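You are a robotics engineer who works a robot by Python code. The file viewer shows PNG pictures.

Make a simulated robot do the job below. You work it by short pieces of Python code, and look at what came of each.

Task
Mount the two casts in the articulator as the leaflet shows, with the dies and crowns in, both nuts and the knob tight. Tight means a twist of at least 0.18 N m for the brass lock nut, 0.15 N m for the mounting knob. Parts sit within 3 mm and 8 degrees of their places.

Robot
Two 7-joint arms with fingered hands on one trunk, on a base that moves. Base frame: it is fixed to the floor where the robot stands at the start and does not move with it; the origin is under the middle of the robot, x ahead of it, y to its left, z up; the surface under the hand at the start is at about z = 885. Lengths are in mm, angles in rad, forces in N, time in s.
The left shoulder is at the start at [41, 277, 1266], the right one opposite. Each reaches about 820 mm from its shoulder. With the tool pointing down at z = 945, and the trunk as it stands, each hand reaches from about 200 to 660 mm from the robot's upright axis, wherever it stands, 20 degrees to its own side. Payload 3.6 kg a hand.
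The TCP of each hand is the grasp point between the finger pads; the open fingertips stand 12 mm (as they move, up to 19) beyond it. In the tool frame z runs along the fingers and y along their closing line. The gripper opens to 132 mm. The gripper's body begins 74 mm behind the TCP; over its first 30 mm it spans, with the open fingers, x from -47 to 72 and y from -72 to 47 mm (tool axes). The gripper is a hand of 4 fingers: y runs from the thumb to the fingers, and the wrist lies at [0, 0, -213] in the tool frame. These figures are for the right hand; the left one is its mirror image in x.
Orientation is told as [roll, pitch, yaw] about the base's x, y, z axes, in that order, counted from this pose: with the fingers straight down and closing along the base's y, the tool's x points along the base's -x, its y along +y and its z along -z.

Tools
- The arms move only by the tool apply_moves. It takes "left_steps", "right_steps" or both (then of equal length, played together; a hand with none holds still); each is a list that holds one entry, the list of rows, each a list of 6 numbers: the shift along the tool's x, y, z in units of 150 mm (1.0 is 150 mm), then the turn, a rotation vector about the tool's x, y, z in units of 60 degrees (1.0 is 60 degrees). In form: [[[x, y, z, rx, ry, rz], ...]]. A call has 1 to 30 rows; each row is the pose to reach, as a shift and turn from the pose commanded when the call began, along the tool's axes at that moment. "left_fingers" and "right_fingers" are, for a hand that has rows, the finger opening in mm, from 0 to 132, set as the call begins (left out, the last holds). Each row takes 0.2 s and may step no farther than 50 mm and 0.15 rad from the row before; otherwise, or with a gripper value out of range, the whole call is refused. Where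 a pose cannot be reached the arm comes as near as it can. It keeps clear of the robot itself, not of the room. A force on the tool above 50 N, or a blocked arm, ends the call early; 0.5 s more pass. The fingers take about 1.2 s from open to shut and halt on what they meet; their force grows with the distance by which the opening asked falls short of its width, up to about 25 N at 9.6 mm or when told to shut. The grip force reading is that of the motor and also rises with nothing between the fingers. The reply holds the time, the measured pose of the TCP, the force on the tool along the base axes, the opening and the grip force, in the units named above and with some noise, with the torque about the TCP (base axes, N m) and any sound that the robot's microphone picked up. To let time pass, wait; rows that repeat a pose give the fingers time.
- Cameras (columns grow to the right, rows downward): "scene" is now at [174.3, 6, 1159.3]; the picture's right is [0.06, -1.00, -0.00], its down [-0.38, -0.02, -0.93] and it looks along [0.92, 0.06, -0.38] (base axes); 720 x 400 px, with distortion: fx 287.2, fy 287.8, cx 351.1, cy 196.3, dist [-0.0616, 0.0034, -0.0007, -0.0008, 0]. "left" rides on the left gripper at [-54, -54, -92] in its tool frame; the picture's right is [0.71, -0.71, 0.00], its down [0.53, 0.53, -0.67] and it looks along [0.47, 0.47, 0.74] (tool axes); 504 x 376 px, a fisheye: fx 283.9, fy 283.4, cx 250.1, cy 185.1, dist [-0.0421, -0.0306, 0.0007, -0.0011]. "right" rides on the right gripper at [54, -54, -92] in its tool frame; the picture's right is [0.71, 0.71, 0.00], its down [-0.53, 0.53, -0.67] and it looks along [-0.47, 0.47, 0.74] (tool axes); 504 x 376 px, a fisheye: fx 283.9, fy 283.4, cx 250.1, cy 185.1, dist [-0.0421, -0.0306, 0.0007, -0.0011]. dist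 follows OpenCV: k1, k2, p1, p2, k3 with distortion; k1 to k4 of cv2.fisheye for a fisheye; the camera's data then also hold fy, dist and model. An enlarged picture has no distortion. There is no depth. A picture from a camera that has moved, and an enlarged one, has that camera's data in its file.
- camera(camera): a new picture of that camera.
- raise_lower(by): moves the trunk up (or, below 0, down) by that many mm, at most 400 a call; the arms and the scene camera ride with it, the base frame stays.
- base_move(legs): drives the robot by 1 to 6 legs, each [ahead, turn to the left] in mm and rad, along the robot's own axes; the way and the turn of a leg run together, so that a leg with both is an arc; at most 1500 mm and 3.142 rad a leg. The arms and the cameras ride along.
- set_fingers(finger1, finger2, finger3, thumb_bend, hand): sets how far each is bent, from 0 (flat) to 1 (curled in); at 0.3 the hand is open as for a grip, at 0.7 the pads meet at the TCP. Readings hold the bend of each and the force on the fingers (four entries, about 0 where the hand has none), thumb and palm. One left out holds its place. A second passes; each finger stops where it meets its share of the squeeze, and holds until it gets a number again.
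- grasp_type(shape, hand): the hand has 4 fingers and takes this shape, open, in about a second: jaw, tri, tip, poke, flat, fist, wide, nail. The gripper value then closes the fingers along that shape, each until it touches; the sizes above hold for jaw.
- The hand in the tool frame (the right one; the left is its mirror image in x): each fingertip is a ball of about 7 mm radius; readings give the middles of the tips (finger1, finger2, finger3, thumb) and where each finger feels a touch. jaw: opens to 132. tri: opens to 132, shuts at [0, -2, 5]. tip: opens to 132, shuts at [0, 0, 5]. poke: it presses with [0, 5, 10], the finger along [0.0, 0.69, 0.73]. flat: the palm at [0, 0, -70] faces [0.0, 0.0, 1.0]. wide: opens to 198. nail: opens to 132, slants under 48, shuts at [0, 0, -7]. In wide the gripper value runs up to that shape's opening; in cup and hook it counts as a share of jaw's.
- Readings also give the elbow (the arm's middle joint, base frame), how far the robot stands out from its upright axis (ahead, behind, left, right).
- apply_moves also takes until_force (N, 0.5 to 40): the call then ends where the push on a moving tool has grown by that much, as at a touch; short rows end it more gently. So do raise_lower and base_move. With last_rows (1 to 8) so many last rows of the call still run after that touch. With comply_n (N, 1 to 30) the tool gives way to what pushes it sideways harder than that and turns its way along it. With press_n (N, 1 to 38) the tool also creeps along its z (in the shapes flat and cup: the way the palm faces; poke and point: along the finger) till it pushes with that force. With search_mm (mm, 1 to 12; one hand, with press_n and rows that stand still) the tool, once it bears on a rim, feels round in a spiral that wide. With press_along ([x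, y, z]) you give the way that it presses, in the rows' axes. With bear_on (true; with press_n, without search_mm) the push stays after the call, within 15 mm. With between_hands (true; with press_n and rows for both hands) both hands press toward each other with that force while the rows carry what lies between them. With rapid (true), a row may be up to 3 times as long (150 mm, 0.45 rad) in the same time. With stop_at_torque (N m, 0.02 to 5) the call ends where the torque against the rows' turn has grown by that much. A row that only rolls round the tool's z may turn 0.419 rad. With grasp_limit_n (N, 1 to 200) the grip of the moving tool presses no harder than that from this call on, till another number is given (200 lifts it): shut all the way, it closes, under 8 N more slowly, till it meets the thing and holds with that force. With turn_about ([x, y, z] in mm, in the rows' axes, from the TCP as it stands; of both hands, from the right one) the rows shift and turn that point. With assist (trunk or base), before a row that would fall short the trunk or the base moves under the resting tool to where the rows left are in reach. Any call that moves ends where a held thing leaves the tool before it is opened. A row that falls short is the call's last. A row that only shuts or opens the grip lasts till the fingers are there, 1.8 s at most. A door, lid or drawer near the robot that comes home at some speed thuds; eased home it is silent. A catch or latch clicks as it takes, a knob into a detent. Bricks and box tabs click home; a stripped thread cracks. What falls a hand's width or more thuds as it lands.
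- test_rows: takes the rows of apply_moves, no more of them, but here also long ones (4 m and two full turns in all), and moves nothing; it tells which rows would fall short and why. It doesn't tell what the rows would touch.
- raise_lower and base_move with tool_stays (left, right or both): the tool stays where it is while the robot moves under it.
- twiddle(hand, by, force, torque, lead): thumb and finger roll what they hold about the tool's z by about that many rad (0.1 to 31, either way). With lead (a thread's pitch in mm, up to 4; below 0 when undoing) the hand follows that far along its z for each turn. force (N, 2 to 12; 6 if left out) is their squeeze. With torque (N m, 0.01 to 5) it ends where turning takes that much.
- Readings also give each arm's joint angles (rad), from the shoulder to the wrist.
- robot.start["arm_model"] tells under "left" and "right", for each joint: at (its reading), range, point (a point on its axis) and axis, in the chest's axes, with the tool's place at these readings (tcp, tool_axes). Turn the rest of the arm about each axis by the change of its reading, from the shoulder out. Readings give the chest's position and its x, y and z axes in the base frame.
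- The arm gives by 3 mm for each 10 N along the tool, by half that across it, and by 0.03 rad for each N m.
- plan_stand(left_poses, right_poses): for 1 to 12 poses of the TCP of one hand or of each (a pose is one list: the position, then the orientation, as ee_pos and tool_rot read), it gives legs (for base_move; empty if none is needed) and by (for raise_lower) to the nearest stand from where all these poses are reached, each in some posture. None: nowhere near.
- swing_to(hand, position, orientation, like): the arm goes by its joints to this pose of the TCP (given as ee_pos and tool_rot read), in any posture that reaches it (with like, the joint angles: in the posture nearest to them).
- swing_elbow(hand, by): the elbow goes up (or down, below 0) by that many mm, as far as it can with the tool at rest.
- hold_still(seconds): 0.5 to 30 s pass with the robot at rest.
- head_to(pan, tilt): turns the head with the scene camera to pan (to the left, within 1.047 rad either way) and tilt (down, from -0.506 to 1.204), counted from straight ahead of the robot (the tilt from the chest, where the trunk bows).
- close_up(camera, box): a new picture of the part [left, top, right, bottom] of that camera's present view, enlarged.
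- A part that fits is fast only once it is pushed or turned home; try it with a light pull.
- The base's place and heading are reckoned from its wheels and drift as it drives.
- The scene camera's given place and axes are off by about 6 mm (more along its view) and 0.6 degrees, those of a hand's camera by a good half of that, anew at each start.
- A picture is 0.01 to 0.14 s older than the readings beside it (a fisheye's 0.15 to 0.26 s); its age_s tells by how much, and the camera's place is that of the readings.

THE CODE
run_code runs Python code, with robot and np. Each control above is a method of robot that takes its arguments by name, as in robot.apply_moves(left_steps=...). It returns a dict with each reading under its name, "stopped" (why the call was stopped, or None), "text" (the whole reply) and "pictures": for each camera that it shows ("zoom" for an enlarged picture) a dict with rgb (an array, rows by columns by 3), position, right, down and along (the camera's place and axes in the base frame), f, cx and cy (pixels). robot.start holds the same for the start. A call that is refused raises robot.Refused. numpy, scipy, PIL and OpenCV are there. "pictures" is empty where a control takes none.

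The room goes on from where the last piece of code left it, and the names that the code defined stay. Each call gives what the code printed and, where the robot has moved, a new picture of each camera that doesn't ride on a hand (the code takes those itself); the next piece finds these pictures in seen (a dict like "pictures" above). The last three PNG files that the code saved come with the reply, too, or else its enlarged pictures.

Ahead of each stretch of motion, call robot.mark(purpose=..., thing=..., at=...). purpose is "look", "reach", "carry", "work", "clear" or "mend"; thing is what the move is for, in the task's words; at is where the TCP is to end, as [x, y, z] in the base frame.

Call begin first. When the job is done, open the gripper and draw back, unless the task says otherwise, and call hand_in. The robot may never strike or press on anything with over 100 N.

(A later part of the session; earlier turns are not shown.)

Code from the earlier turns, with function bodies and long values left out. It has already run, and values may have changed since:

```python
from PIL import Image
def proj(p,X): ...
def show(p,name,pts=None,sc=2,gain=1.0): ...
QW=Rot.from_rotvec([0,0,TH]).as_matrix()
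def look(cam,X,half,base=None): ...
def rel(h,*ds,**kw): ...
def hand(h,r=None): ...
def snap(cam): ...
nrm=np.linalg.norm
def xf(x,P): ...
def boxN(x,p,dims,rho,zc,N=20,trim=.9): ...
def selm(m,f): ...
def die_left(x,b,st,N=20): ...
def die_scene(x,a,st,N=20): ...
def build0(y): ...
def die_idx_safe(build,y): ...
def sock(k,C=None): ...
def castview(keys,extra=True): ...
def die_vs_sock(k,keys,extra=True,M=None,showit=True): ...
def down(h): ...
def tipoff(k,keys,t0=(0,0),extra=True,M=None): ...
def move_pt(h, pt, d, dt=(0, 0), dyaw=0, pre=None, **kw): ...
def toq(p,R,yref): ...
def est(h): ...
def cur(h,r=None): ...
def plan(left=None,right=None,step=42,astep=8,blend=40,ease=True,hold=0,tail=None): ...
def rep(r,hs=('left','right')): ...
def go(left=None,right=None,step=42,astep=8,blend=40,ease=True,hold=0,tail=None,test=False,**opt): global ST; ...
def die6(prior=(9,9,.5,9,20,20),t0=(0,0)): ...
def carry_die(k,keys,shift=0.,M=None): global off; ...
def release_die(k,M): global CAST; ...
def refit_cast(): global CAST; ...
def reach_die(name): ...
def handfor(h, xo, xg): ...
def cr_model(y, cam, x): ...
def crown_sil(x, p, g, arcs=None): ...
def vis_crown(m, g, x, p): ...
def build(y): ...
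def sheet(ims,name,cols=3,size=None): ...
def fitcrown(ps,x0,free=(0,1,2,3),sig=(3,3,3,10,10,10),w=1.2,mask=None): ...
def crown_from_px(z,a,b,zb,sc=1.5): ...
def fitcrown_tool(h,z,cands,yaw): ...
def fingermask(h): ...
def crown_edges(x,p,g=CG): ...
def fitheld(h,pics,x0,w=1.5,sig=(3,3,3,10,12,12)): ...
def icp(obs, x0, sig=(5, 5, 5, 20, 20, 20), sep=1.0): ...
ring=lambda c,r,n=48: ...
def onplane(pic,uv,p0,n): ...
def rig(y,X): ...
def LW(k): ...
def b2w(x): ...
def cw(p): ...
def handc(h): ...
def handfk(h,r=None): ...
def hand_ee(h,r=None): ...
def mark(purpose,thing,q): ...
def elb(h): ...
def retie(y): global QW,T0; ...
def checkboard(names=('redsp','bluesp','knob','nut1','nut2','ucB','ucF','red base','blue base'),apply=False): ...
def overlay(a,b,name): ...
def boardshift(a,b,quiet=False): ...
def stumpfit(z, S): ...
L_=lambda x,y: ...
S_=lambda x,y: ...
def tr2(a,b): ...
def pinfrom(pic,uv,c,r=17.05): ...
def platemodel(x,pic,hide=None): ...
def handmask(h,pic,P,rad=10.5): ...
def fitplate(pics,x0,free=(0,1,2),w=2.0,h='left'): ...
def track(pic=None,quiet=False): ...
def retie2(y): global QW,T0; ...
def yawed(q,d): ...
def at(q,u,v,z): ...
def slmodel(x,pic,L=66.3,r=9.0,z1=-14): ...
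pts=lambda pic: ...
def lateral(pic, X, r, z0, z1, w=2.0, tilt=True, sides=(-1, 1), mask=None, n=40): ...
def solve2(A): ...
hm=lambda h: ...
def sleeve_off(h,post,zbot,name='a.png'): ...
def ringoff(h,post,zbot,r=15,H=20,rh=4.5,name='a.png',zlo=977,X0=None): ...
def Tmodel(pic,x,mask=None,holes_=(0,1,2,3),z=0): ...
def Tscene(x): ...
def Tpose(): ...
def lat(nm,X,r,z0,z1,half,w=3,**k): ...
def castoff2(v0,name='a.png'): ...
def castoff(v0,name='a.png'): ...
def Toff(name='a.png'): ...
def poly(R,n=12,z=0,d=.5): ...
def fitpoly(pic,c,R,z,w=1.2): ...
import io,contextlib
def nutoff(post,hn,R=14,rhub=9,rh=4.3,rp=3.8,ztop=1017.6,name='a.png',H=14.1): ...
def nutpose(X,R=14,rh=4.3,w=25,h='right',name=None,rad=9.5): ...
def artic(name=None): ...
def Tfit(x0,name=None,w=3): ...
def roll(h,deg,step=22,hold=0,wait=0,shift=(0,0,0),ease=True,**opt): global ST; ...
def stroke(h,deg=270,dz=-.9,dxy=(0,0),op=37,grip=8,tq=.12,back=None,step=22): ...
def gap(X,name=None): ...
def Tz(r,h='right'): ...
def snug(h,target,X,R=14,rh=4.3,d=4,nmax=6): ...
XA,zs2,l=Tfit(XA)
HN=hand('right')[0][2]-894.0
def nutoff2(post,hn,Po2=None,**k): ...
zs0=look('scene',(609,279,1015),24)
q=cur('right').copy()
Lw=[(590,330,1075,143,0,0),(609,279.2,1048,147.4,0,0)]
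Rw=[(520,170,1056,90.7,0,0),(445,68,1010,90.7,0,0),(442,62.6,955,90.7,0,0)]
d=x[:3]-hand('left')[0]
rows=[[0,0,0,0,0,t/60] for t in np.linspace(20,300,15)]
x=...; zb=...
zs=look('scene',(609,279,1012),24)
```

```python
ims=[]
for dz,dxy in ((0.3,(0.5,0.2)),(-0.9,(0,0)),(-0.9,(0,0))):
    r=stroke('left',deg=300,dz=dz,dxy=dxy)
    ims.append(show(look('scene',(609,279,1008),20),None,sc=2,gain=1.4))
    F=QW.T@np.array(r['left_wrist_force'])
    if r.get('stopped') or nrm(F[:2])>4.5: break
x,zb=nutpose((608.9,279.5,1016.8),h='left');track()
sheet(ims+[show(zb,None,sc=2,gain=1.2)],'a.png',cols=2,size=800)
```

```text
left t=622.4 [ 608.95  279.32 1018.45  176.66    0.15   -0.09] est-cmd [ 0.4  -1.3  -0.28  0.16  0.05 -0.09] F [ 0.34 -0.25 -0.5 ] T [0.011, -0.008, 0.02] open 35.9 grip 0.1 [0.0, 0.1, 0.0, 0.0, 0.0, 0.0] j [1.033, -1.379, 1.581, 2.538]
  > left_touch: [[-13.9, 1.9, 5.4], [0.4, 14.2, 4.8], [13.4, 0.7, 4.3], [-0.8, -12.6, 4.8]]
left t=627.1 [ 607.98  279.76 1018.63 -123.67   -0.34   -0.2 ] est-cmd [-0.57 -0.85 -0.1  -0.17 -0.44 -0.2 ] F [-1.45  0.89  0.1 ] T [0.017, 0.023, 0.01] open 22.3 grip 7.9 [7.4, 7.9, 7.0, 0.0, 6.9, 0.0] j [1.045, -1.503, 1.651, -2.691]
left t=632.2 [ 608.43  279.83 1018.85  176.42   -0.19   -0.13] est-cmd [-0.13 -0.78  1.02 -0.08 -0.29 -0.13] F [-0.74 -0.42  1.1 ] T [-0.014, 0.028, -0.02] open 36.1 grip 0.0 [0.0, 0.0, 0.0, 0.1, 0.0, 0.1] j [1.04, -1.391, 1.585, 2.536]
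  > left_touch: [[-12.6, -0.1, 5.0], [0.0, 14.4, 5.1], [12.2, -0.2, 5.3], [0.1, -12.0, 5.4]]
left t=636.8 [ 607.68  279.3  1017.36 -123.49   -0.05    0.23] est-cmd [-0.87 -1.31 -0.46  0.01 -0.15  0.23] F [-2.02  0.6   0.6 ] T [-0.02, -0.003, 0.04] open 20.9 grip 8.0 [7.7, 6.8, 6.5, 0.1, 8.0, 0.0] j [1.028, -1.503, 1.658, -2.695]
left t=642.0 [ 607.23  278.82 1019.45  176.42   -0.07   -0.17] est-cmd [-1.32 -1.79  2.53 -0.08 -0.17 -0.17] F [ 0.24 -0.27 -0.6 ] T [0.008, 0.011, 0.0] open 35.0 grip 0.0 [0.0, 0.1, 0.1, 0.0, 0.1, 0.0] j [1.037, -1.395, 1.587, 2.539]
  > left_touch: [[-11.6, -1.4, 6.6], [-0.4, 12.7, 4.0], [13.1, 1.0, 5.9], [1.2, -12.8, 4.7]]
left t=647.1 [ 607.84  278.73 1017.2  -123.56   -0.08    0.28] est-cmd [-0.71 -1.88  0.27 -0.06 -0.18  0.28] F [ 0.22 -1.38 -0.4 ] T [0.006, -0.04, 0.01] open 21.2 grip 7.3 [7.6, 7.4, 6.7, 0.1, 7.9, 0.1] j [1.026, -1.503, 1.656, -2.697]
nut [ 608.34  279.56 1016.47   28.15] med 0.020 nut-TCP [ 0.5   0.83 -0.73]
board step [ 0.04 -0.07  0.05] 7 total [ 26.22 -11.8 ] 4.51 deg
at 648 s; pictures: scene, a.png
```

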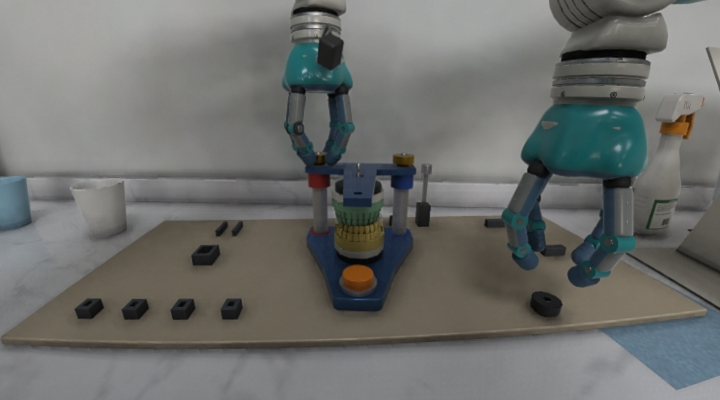

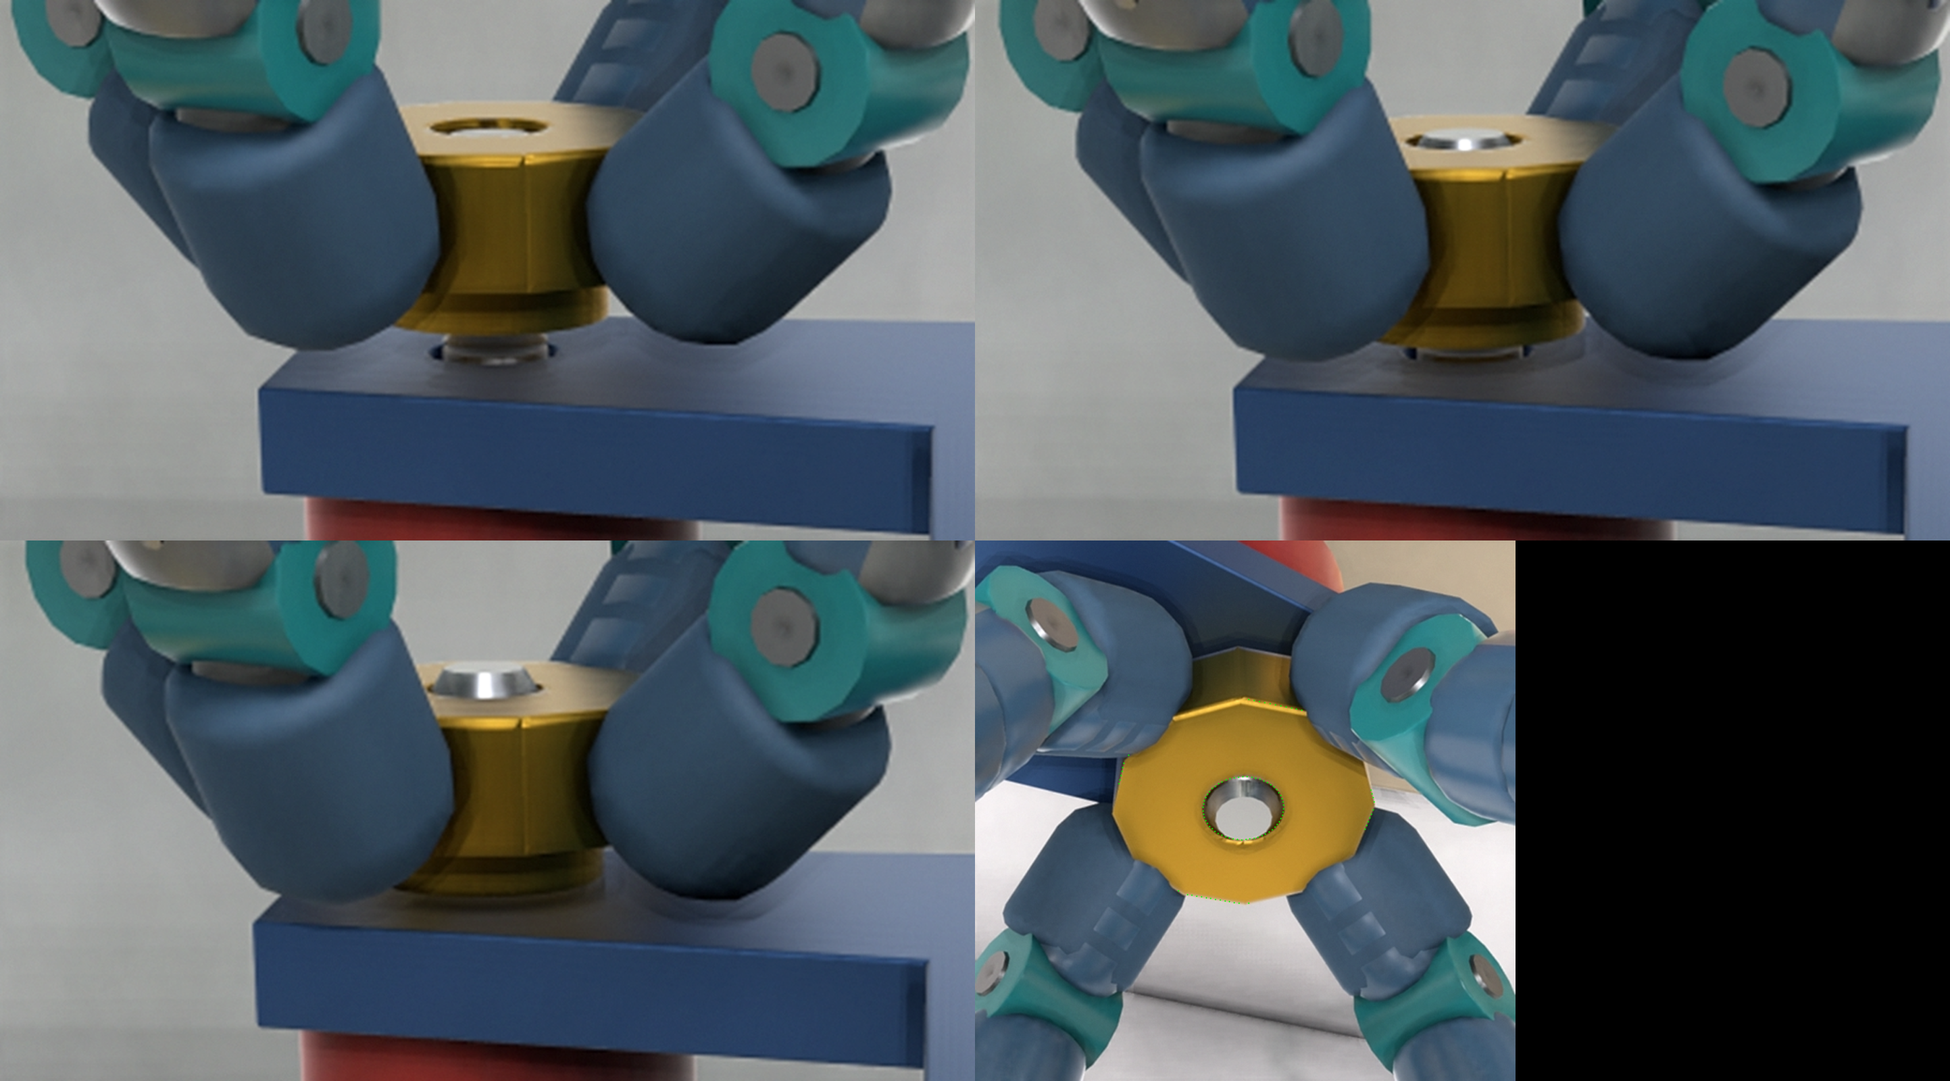

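```python
r=stroke('left',deg=300,dz=-0.7,dxy=(0,-0.3),grip=12,step=13.1,tq=0.14)
x,zb=nutpose((608.4,279.5,1015.8),h='left');zs=look('scene',(609,279,1008),20)
sheet([show(zs,None,sc=2,gain=1.4),show(zb,None,sc=2,gain=1.2)],'a.png',cols=2,size=800)
```

```text
left t=652.4 [ 608.99  279.21 1015.87  176.28   -0.13   -0.01] est-cmd [ 0.42 -1.1  -0.35 -0.17 -0.23 -0.01] F [-0.24  0.27 -0.8 ] T [-0.033, 0.015, 0.01] open 35.4 grip 0.1 [0.0, 0.0, 0.0, 0.1, 0.0, 0.1] j [1.028, -1.424, 1.593, 2.532]
  > left_touch: [[-13.1, 0.9, 3.7], [-0.4, 13.6, 5.0], [12.9, -0.1, 5.1], [0.0, -12.9, 4.9]]
left t=659.1 [ 608.58  279.43 1015.5  -123.32    0.18    0.26] est-cmd [ 0.02 -0.89 -0.72  0.23  0.08  0.26] F [0.26 1.56 0.3 ] T [0.002, -0.01, 0.1] open 22.9 grip 12.1 [7.6, 11.2, 9.7, 0.0, 11.6, 0.1] j [1.021, -1.511, 1.655, -2.693]
nut [ 608.46  279.3  1014.7    12.3 ] med 0.037 nut-TCP [-0.13 -0.13 -0.8 ]
at 659 s; pictures: scene, a.png
```

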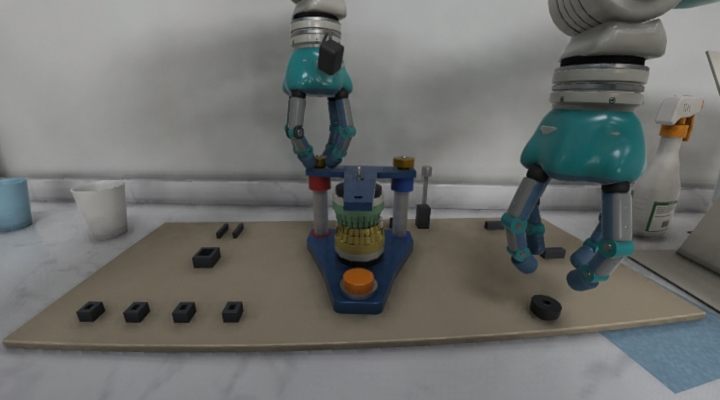

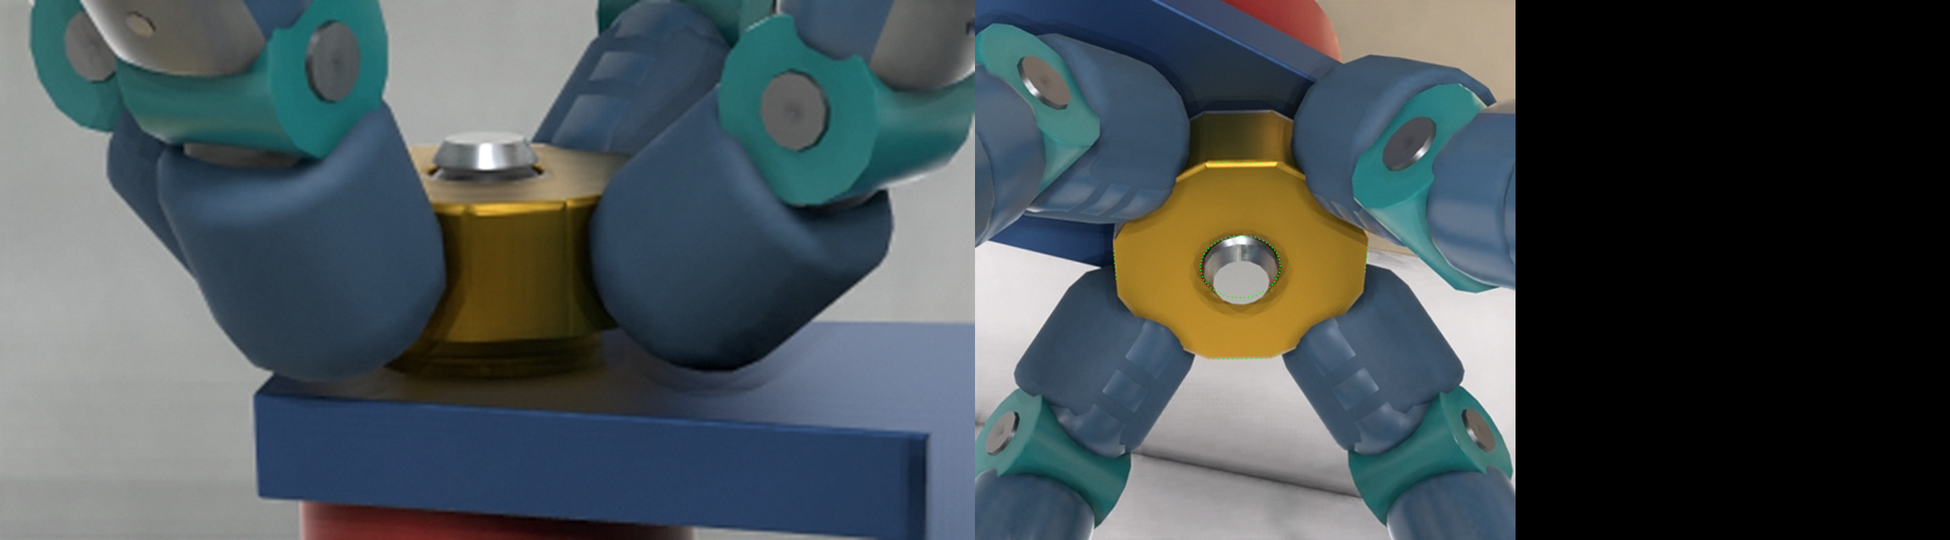

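```python
r=stroke('left',deg=100,back=105.6,dz=0.2,dxy=(0,0.2),grip=14,step=4.5,tq=0.22)
x,zb=nutpose((608.4,279.5,1015.3),h='left');zs=look('scene',(570,240,975),70)
sheet([show(zs,None,sc=2,gain=1.4),show(zb,None,sc=2,gain=1.2)],'a.png',cols=2,size=800)
```

```text
left t=662.1 [ 608.85  279.8  1016.88  -17.92   -0.08   -0.09] est-cmd [ 0.29 -0.71  0.45  0.03 -0.18 -0.09] F [-0.32 -0.56  0.1 ] T [-0.017, -0.023, -0.03] open 36.1 grip 0.1 [0.0, 0.0, 0.0, 0.0, 0.0, 0.0] j [1.035, -1.478, 1.63, -0.85]
STOPPED: stopped in row 16 (left hand): the torque grew by the amount asked; the commanded pose is now the measured one
  > left_touch: [[-12.8, -0.8, 5.1], [-0.1, 13.1, 5.1], [13.0, -0.9, 4.3], [0.2, -12.9, 4.9]]
left t=668.2 [ 607.84  278.76 1016.95  -62.31   -0.09    0.15] est-cmd [-0.72 -1.75  0.53  5.42 -0.19  0.15] F [ 0.35 -0.96  0.5 ] T [-0.024, -0.044, 0.13] open 22.5 grip 13.4 [12.7, 12.5, 11.6, 0.0, 13.1, 0.0] j [1.028, -1.489, 1.639, -1.627]
nut [ 607.7   278.59 1015.65   18.63] med 0.061 nut-TCP [-0.14 -0.17 -1.3 ]
at 668 s; pictures: scene, a.png
```

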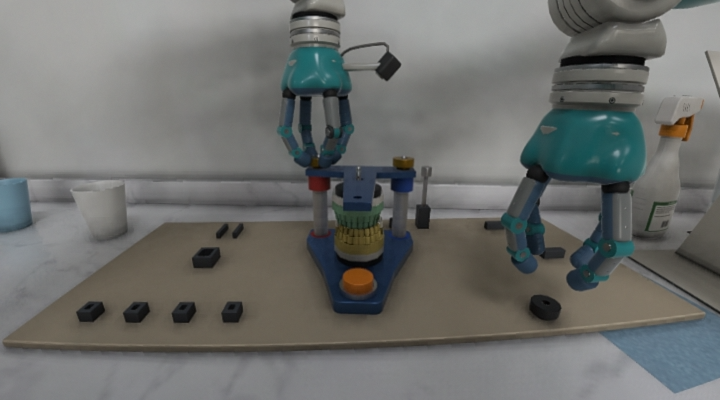

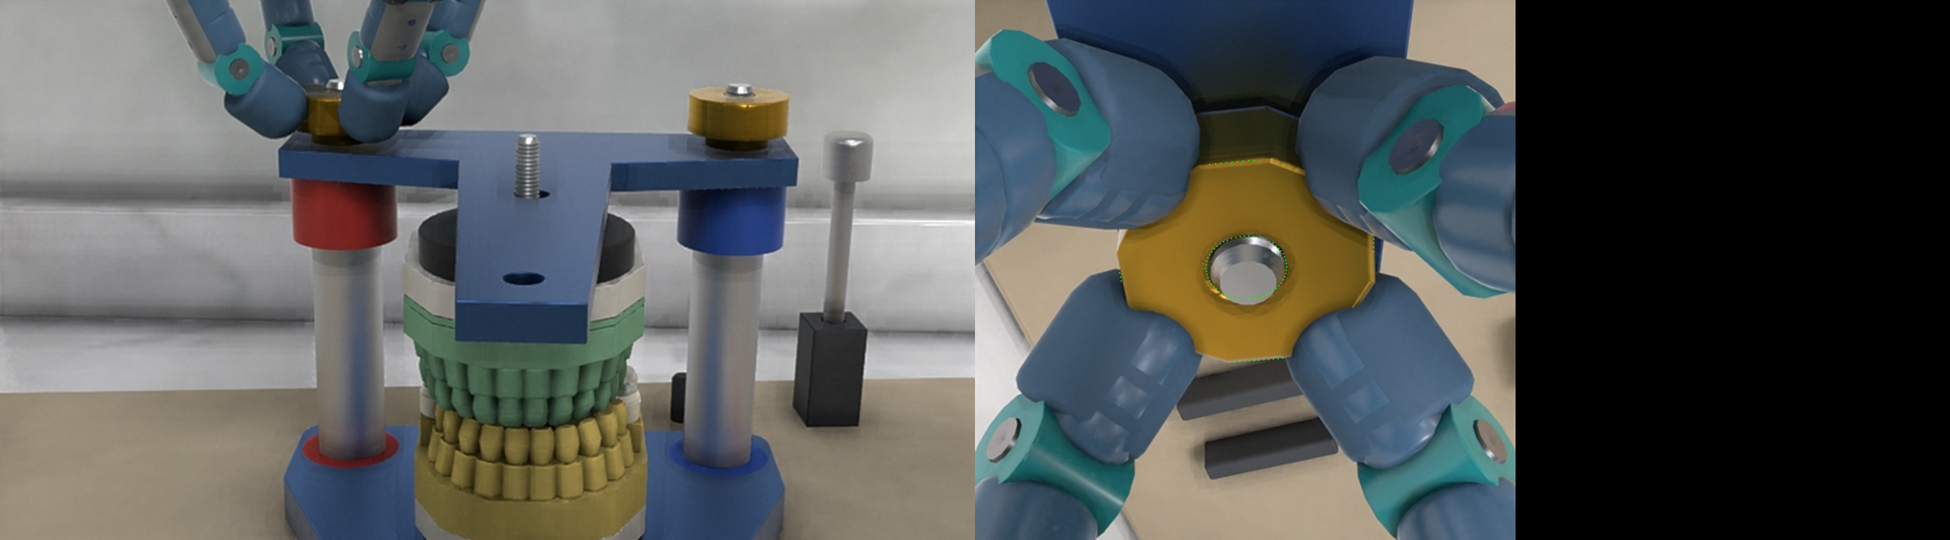

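```python
def snug(h,target,X,R=14,rh=4.3,d=4,nmax=6):
    for i in range(nmax):
        r=roll(h,d,step=d/2,ease=False,hold=2,stop_at_torque=0.3)
        t=Tz(r,h)
        if t>=target or r.get('stopped'): break
    x_,zb_=nutpose(X,R=R,rh=rh,h=h);return r,x_,zb_
r,x,zb=snug('left',0.25,(608,279,1015.5))
zs=look('scene',(570,240,975),70);track()
sheet([show(zs,None,sc=2,gain=1.4),show(zb,None,sc=2,gain=1.2)],'a.png',cols=2,size=800)
```

```text
> left_mean force: [1.84, -1.28, 0.64]
  > left_touch: [[-13.0, 0.4, 5.3], [0.6, 13.0, 4.5], [13.0, 0.4, 4.0], [0.3, -13.2, 4.3]]
left t=669.1 [ 607.88  278.82 1016.52  -65.8    -0.17    0.23] est-cmd [-0.69 -1.69  0.1   0.51 -0.27  0.23] F [ 2.21 -0.57  0.2 ] T [-0.046, -0.027, 0.26] open 22.5 grip 14.0 [13.1, 13.5, 11.6, 0.0, 12.3, 0.0] j [1.03, -1.489, 1.639, -1.688]
nut [ 607.87  278.57 1015.38   18.17] med 0.054 nut-TCP [-0.01 -0.25 -1.14]
board step [-0.27 -0.12 -0.04] 7 total [ 25.96 -11.94] 4.46 deg
at 669 s; pictures: scene, a.png
```

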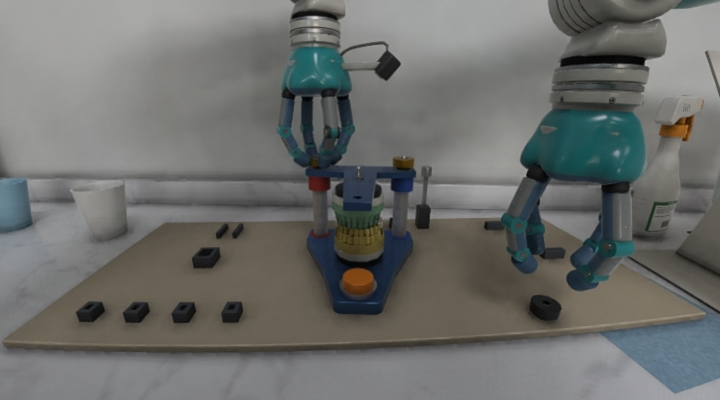

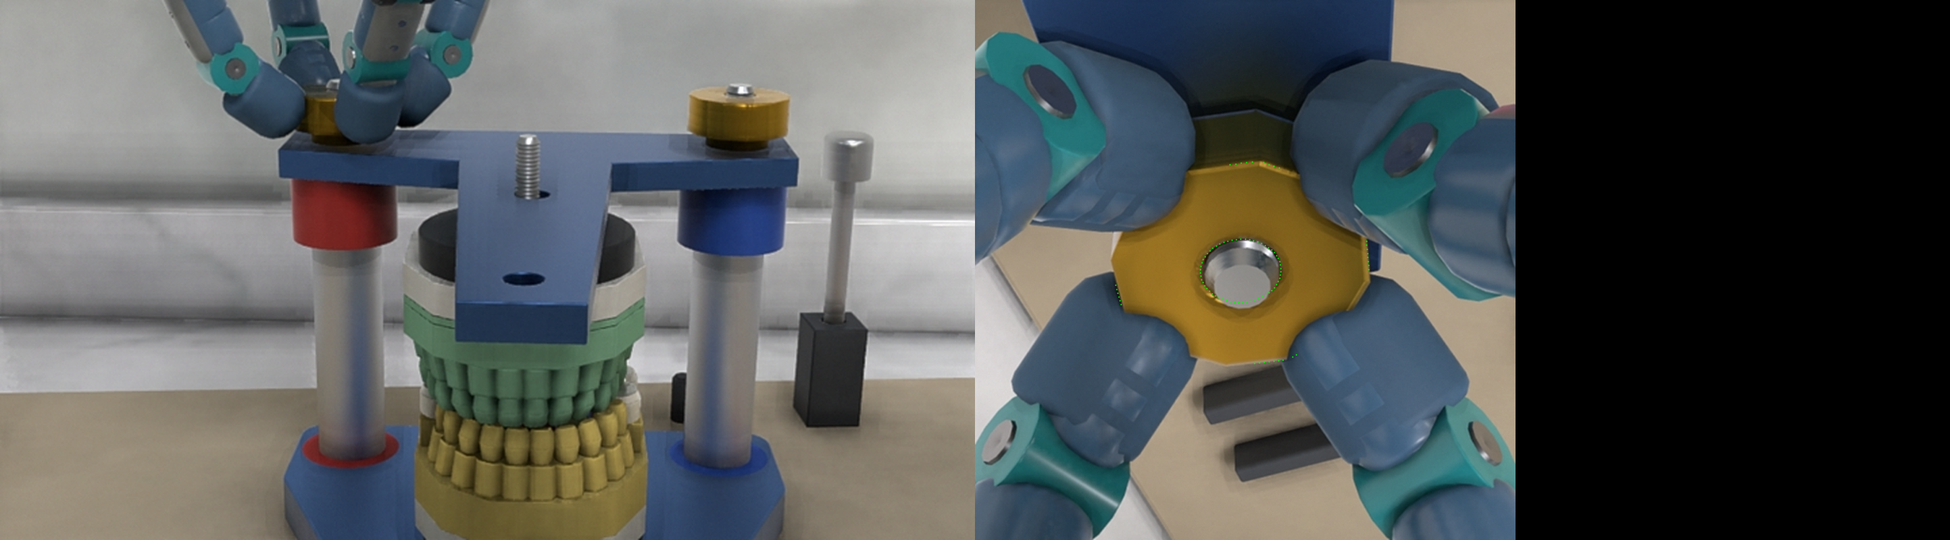

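```python
r,x,zb=snug('left',0.28,(608,279,1015.5),nmax=2)
print([Tz(robot.hold_still(seconds=0.5),'left')])
zs=look('scene',(570,240,975),70)
sheet([show(zs,None,sc=2,gain=1.4),show(zb,None,sc=2,gain=1.2)],'a.png',cols=2,size=800)
```

```text
> left_mean force: [0.8, -1.96, 0.59]
  > left_touch: [[-13.2, 0.7, 4.8], [-0.1, 13.0, 4.9], [13.1, 0.5, 3.3], [0.7, -13.1, 5.3]]
left t=670.0 [ 607.91  279.37 1016.59  -69.86   -0.21    0.01] est-cmd [-0.88 -1.32  0.16  0.41 -0.31  0.01] F [ 0.31 -1.37  0.5 ] T [-0.026, 0.036, 0.24] open 22.5 grip 13.8 [13.5, 12.5, 11.5, 0.0, 13.1, 0.0] j [1.035, -1.492, 1.637, -1.758]
  > left_mean force: [-0.05, -3.01, -0.21]
  > left_touch: [[-12.9, -0.2, 5.0], [0.2, 13.4, 4.9], [12.5, 0.5, 4.9], [-0.1, -12.9, 5.7]]
left t=670.9 [ 608.4   279.45 1016.54  -74.05   -0.25    0.22] est-cmd [-0.39 -1.24  0.11  0.22 -0.35  0.22] F [-0.01 -2.53 -0.3 ] T [-0.028, -0.014, 0.29] open 22.5 grip 13.6 [13.7, 12.4, 11.5, 0.0, 13.6, 0.0] j [1.031, -1.491, 1.639, -1.833]
nut [ 608.84  279.92 1013.87   23.6 ] med 0.074 nut-TCP [ 0.44  0.47 -2.66]
[0.29]
at 671 s; pictures: scene, a.png
```

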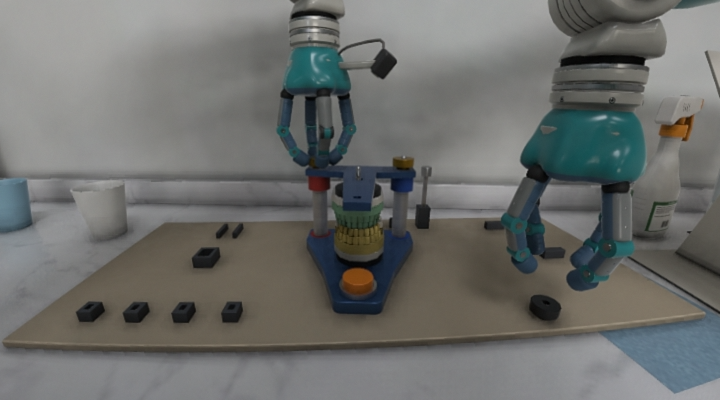

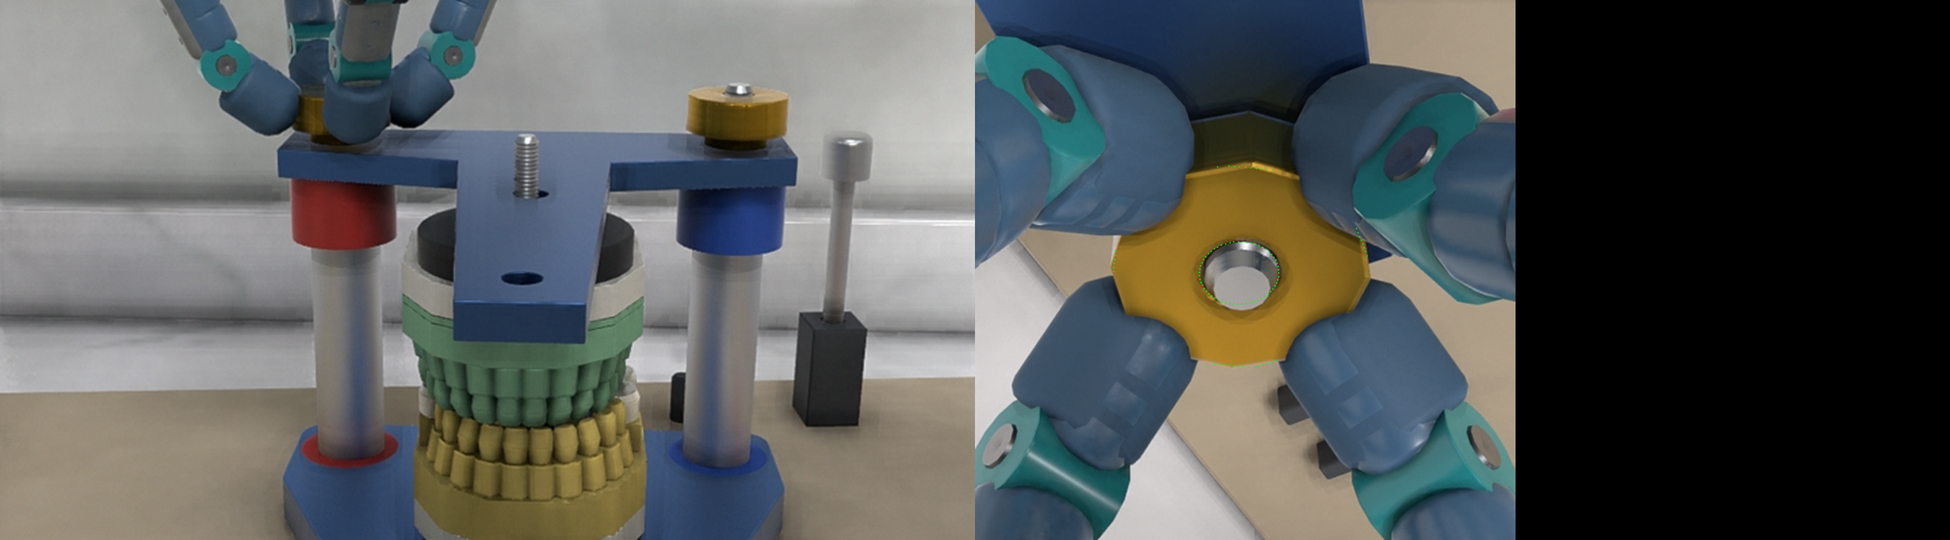

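```python
xk,zb=nutpose((441.8,62.5,907.5),R=13,rh=3.3);dk=xk[:3]-hand('right')[0]
mark('clear','second brass lock nut',(556,452,1085))
r=roll('left',-6,step=6,ease=False,wait=1,hold=1,left_fingers=38)
q=cur('left').copy()
r=go(left=[at(q,q[0],q[1],1052)],step=22)
mark('reach','mounting knob',(xk[0],xk[1],908))
qr=cur('right');er=est('right');print(qr,er)
r=go(left=[(590,340,1070,20,0,0),(556,452,1085,129,0,0)],right=[(xk[0]-.7,xk[1]-.2,925,90.7,0,.2),(xk[0]-.7,xk[1]-.2,909,90.7,0,.2)],astep=8.5,left_fingers=132,hold=2)
xk,zb=nutpose((xk[0],xk[1],907.5),R=13,rh=3.3)
XA,zs2,l=Tfit(XA);print('mid',xf(XA,[-60,0,0]))
sheet([show(zb,None,sc=2,gain=1.6),show(zs2,None,sc=2,gain=1.5),show(l,None,sc=2,gain=1.3)[::-1,::-1]],'a.png',cols=2,size=900)
```

```text
nut [440.33  64.12 904.07   0.21] med 0.059 nut-TCP [ -3.66   1.32 -50.5 ]
left t=673.0 [ 609.16  280.42 1017.14  -68.37   -0.21    0.29] est-cmd [ 0.37 -0.27  0.72 -0.1  -0.31  0.29] F [ 0.02 -0.1  -0.1 ] T [-0.018, -0.013, -0.02] open 37.7 grip 0.0 [0.0, 0.0, 0.1, 0.0, 0.1, 0.1] j [1.028, -1.489, 1.641, -1.737]
left t=673.8 [ 609.03  280.01 1052.61  -68.45   -0.28    0.3 ] est-cmd [ 0.24 -0.68  0.61 -0.19 -0.38  0.3 ] F [0.59 0.09 0.4 ] T [0.005, -0.03, -0.01] open 37.7 grip 0.0 [0.0, 0.0, 0.0, 0.1, 0.1, 0.0] j [0.991, -1.457, 1.695, -1.756]
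[442.22  62.79 955.    90.69   0.     0.  ] [443.88  63.03 954.71  90.61   0.06  -0.43]
  > left_mean force: [-0.09, 0.06, 0.07]
  > right_mean force: [-0.2, -0.16, 0.02]
left t=679.2 [ 556.6   451.72 1084.17  128.74   -0.38    0.02] est-cmd [ 0.6  -0.28 -0.83 -0.26 -0.38  0.02] F [-0.59 -0.09 -0.8 ] T [0.002, -0.01, 0.01] open 131.3 grip 0.0 [0.1, 0.1, 0.0, 0.1, 0.1, 0.0] j [1.623, -1.269, 1.635, 1.716]
right t=679.2 [441.52  64.97 907.37  90.56   0.01  -0.43] est-cmd [ 1.89  1.05 -1.63 -0.14  0.01 -0.63] F [-0.18 -0.13 -0.1 ] T [-0.008, -0.011, 0.02] open 36.5 grip 0.0 [0.1, 0.0, 0.0, 0.1, 0.0, 0.1] j [2.059, 1.574, -1.227, -1.824]
nut [442.28  62.71 907.09   0.43] med 0.049 nut-TCP [ 0.76 -2.26 -0.28]
  fit [ 603.56  224.77 1002.13   -6.33   -0.15   -0.61] med 0.137 mm n 1146
mid [[ 543.93  231.38 1001.48]]
at 679 s; pictures: scene, a.png
```

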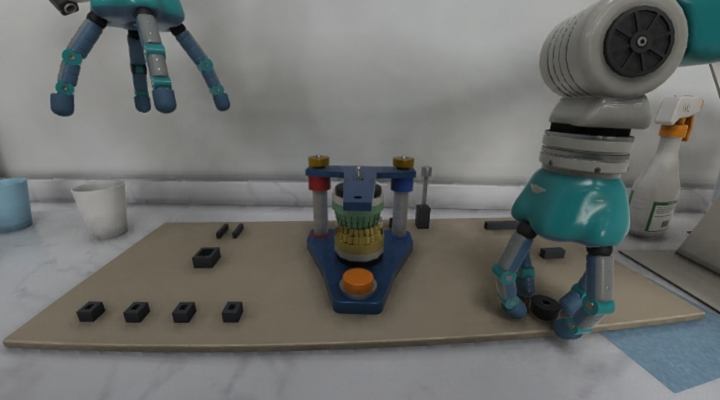

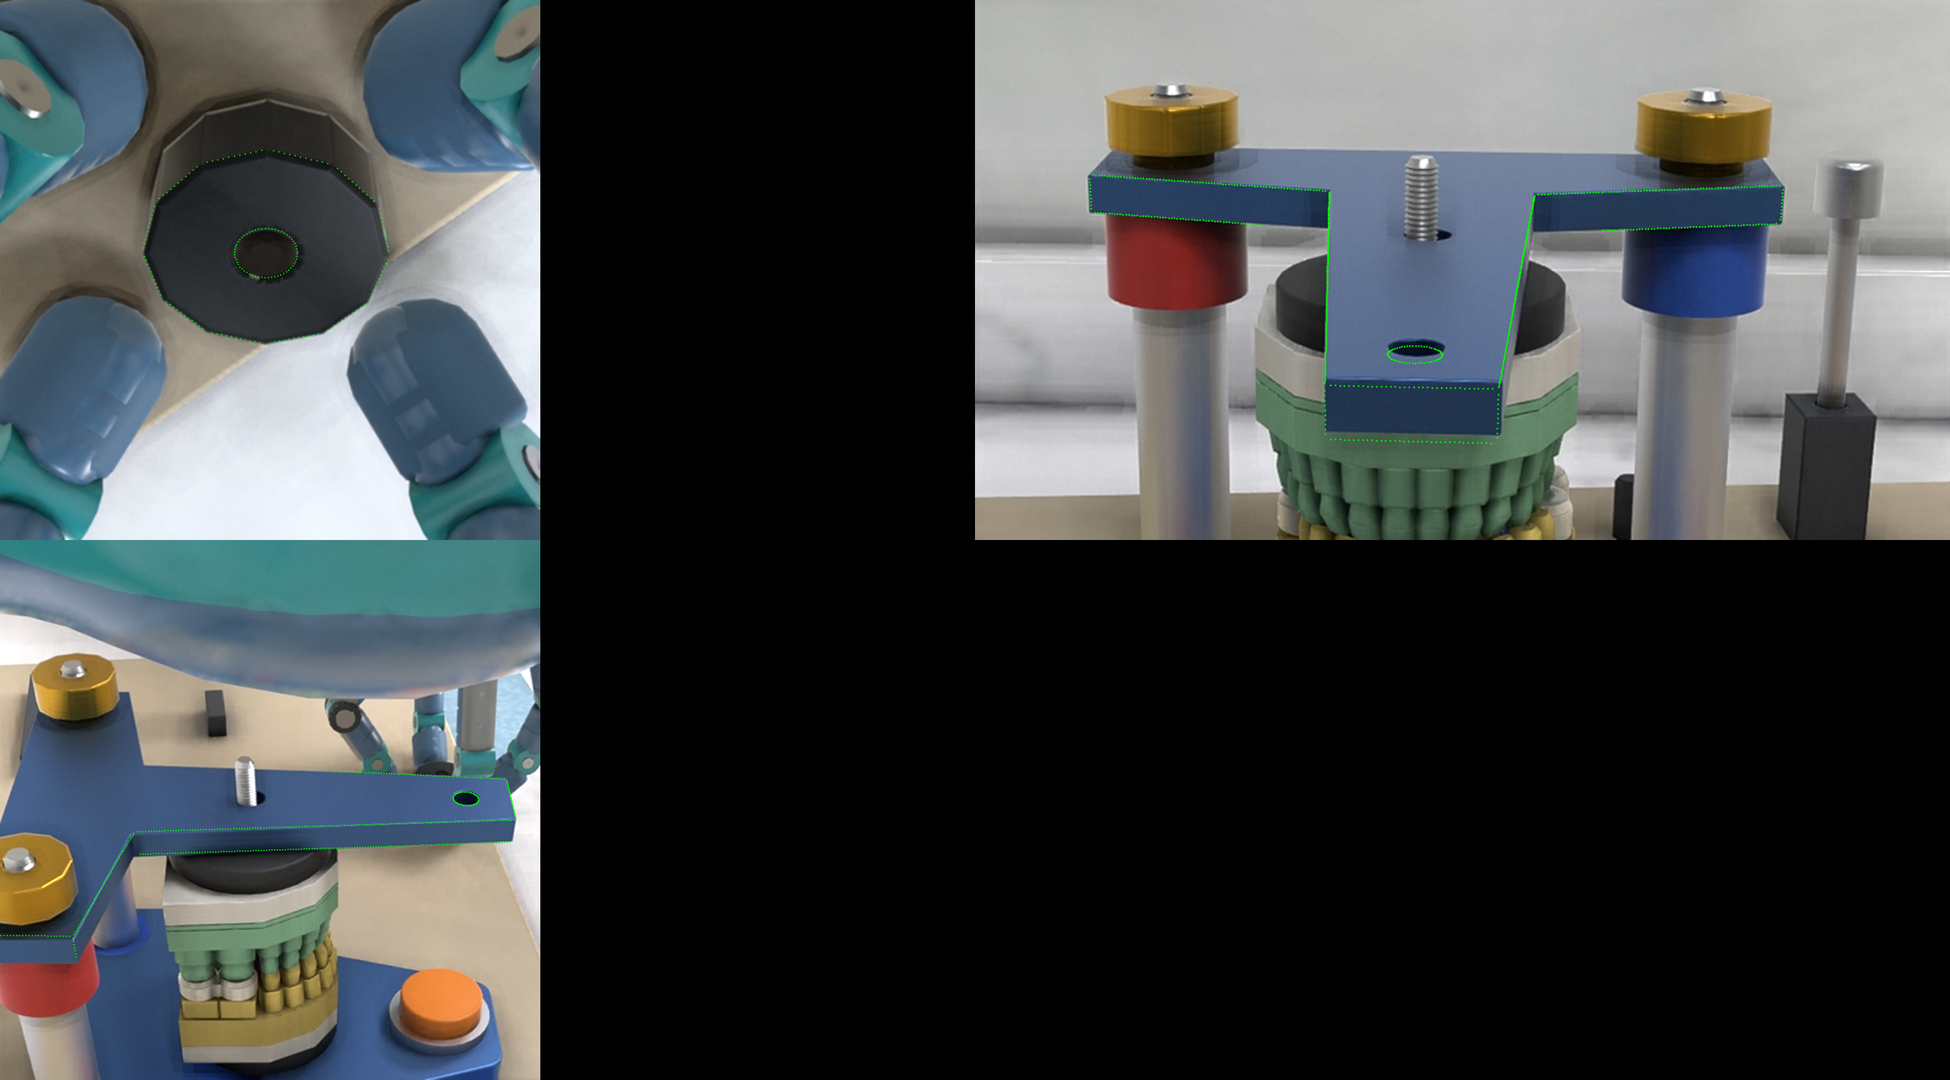

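```python
sc=snap('scene');bl=snap('left')
zc=look('scene',(544,231,958),46,sc);l=look('left',(544,231,958),50,bl)
Image.fromarray(show(zc,None,sc=2,gain=1.6)).save('a.png')
Image.fromarray(np.ascontiguousarray(show(l,None,sc=2,gain=1.4)[::-1,::-1])).save('b.png')
zs=look('scene',(570,228,1005),42,sc);ls=look('left',(575,250,1008),45,bl)
def axis2(X,r,z0,z1,w=2): return np.array(X[:2])+solve2([lateral(zs,X,r,z0,z1,tilt=False,w=w),lateral(ls,X,r,z0,z1,tilt=False,w=w)])
S=axis2((545,232.3,1005),2.85,1003,1012)
Rn=axis2((609,279.5,1010),13.8,1007,1014);Bn=axis2((597.6,170,1010),13.8,1007,1014)
mid=(Rn+Bn)/2;ey=(Rn-Bn)/nrm(Rn-Bn);ex=np.array([ey[1],-ey[0]]);print(Rn,Bn,nrm(Rn-Bn),'yaw',np.degrees(np.arctan2(ex[1],ex[0])),'stud in the frame',(S-mid)@ex,(S-mid)@ey)
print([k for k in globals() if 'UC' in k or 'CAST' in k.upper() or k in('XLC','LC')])
```

```text
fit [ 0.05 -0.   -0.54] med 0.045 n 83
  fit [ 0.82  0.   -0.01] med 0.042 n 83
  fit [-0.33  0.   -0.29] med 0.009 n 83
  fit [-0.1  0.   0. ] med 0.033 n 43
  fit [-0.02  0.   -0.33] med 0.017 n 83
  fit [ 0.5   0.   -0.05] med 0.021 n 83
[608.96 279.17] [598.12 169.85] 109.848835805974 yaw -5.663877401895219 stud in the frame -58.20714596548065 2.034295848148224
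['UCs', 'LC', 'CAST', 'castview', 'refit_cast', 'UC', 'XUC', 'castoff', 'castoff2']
at 679 s; pictures: a.png, b.png
```

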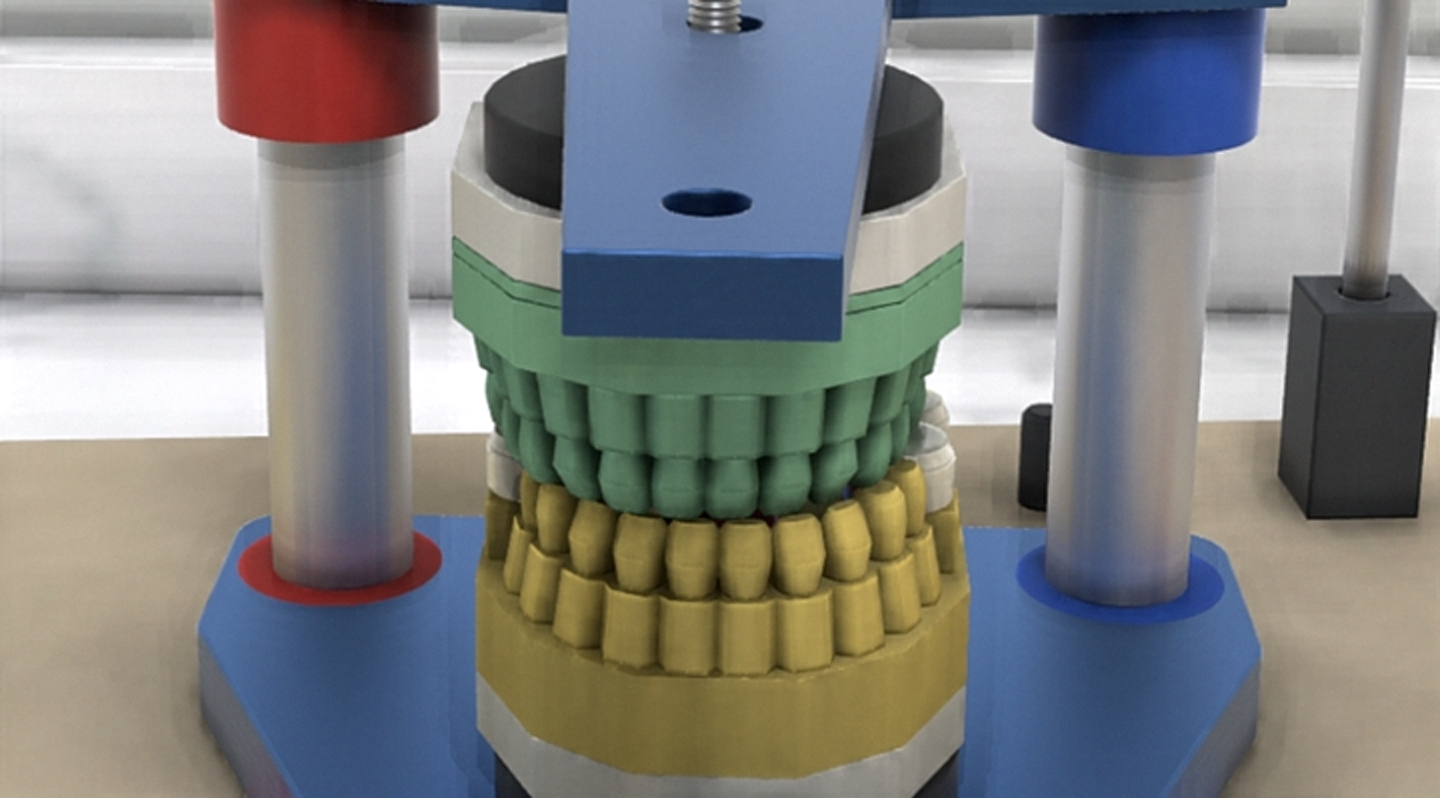

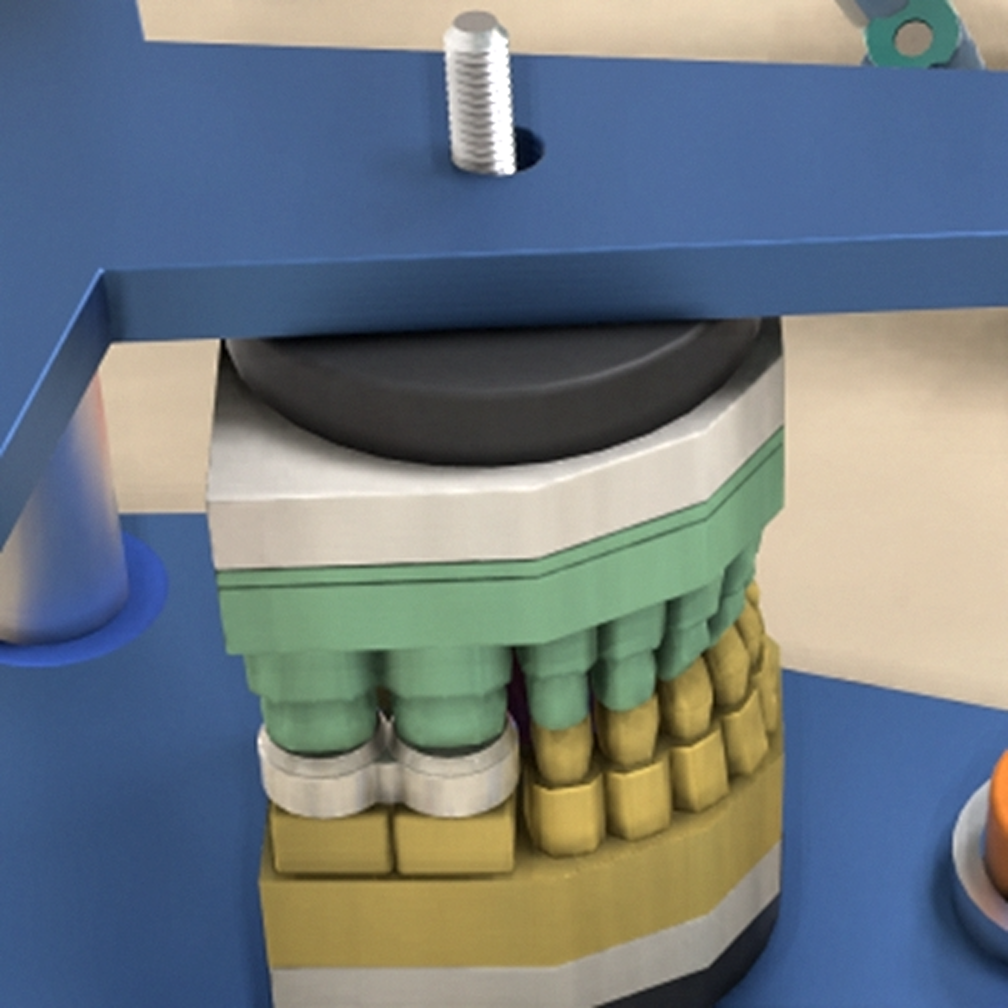

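```python
r=rel('right',(0.6,-2.0,0.8,0,0,0.3),step=2,hold=1)
r=rel('right',(0,0,0),right_fingers=0,grasp_limit_n=8,hold=4)
HN=hand('right')[0][2]-893.3;print('TCP over knob bottom',HN)
q=cur('right').copy()
mark('carry','mounting knob',(S[0],S[1],1020))
W=[at(q,q[0],q[1]+2,975),(470,130,1045,105,0,0),(538,222,1048,120,0,0),(S[0]-.5,S[1]-.5,1037,120.5,0,0.2)]
go(right=W,test=True)
r=go(right=W,step=28,blend=25,hold=3);print(elb('right'))
def knoboff(St,hn,name='a.png'):
    p,Rm=hand('right');zbot=p[2]-hn
    x,zb=nutpose((p[0],p[1],zbot+14.1),R=13,rh=3.3)
    zs=look('scene',(St[0],St[1],zbot-3),22);zl=look('left',(St[0],St[1],zbot-3),24);zb2=look('right',(St[0],St[1],1006),22)
    Xp=np.array([St[0],St[1],1008.])
    with contextlib.redirect_stdout(io.StringIO()):
        b1=lateral(zs,Xp,2.85,1003,1011,tilt=False,w=2);b2=lateral(zb2,Xp,2.85,1002,1005.5,tilt=False,w=2);b3=lateral(zl,Xp,2.85,1003,1009,tilt=False,w=2)
    print('stud by scene+hand',Xp[:2]+solve2([b1,b2]),'by scene+left',Xp[:2]+solve2([b1,b3]))
    for p_ in (zs,zl): p_.setdefault('_ov',[]).append(proj(p_,np.r_[ring(x[:3],13,36),ring(x[:3]-[0,0,14.1],8,36)]))
    sheet([show(zs,None,sc=2,gain=1.5),show(zb,None,sc=2,gain=1.5),show(zl,None,sc=2,gain=1.4),show(zb2,None,sc=2,gain=1.4)],name,cols=2,size=900);return x
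xk=knoboff(S,HN)
```

```text
right t=680.0 [442.03  60.94 909.5   90.57   0.09   0.17] est-cmd [ 1.79 -0.98 -0.3  -0.13  0.09 -0.33] F [0.4  0.06 0.1 ] T [0.033, -0.015, -0.06] open 36.5 grip 0.1 [0.0, 0.0, 0.1, 0.0, 0.0, 0.1] j [2.053, 1.59, -1.232, -1.843]
  > right_mean force: [-0.07, 0.18, 0.02]
  > right_touch: [[10.2, -0.8, 5.2], [0.2, 11.8, 5.3], [-12.9, -0.1, 4.6], [0.4, -12.8, 4.9]]
right t=682.0 [442.02  60.93 909.44  90.57   0.09   0.17] est-cmd [ 1.79 -0.99 -0.36 -0.13  0.09 -0.33] F [0.02 0.51 0.  ] T [0.03, 0.005, 0.0] open 20.5 grip 7.9 [8.0, 7.0, 7.9, 0.0, 6.6, 0.0] j [2.053, 1.59, -1.232, -1.843]
TCP over knob bottom 16.136659308617595
rows 9 every row is in reach
  > right_mean force: [0.06, 0.29, -0.26]
  > right_touch: [[11.7, 0.3, 5.0], [-1.3, 11.2, 4.9], [-12.7, 0.4, 5.4], [-0.5, -11.7, 4.9]]
right t=685.1 [ 546.74  230.96 1037.33  120.45   -0.18   -0.1 ] est-cmd [ 1.43 -0.82  0.33 -0.05 -0.18 -0.3 ] F [-0.2   1.28  0.1 ] T [-0.03, -0.005, 0.01] open 20.5 grip 8.2 [7.9, 6.8, 7.9, 0.1, 6.8, 0.0] j [1.26, 1.859, -1.527, -2.548]
[ 397.04  -15.95 1255.5 ]
nut [ 546.79  231.63 1036.44    3.36] med 0.042 nut-TCP [ 0.05  0.67 -0.88]
stud by scene+hand [543.35 232.5 ] by scene+left [545.73 232.29]
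at 685 s; pictures: scene, a.png
```

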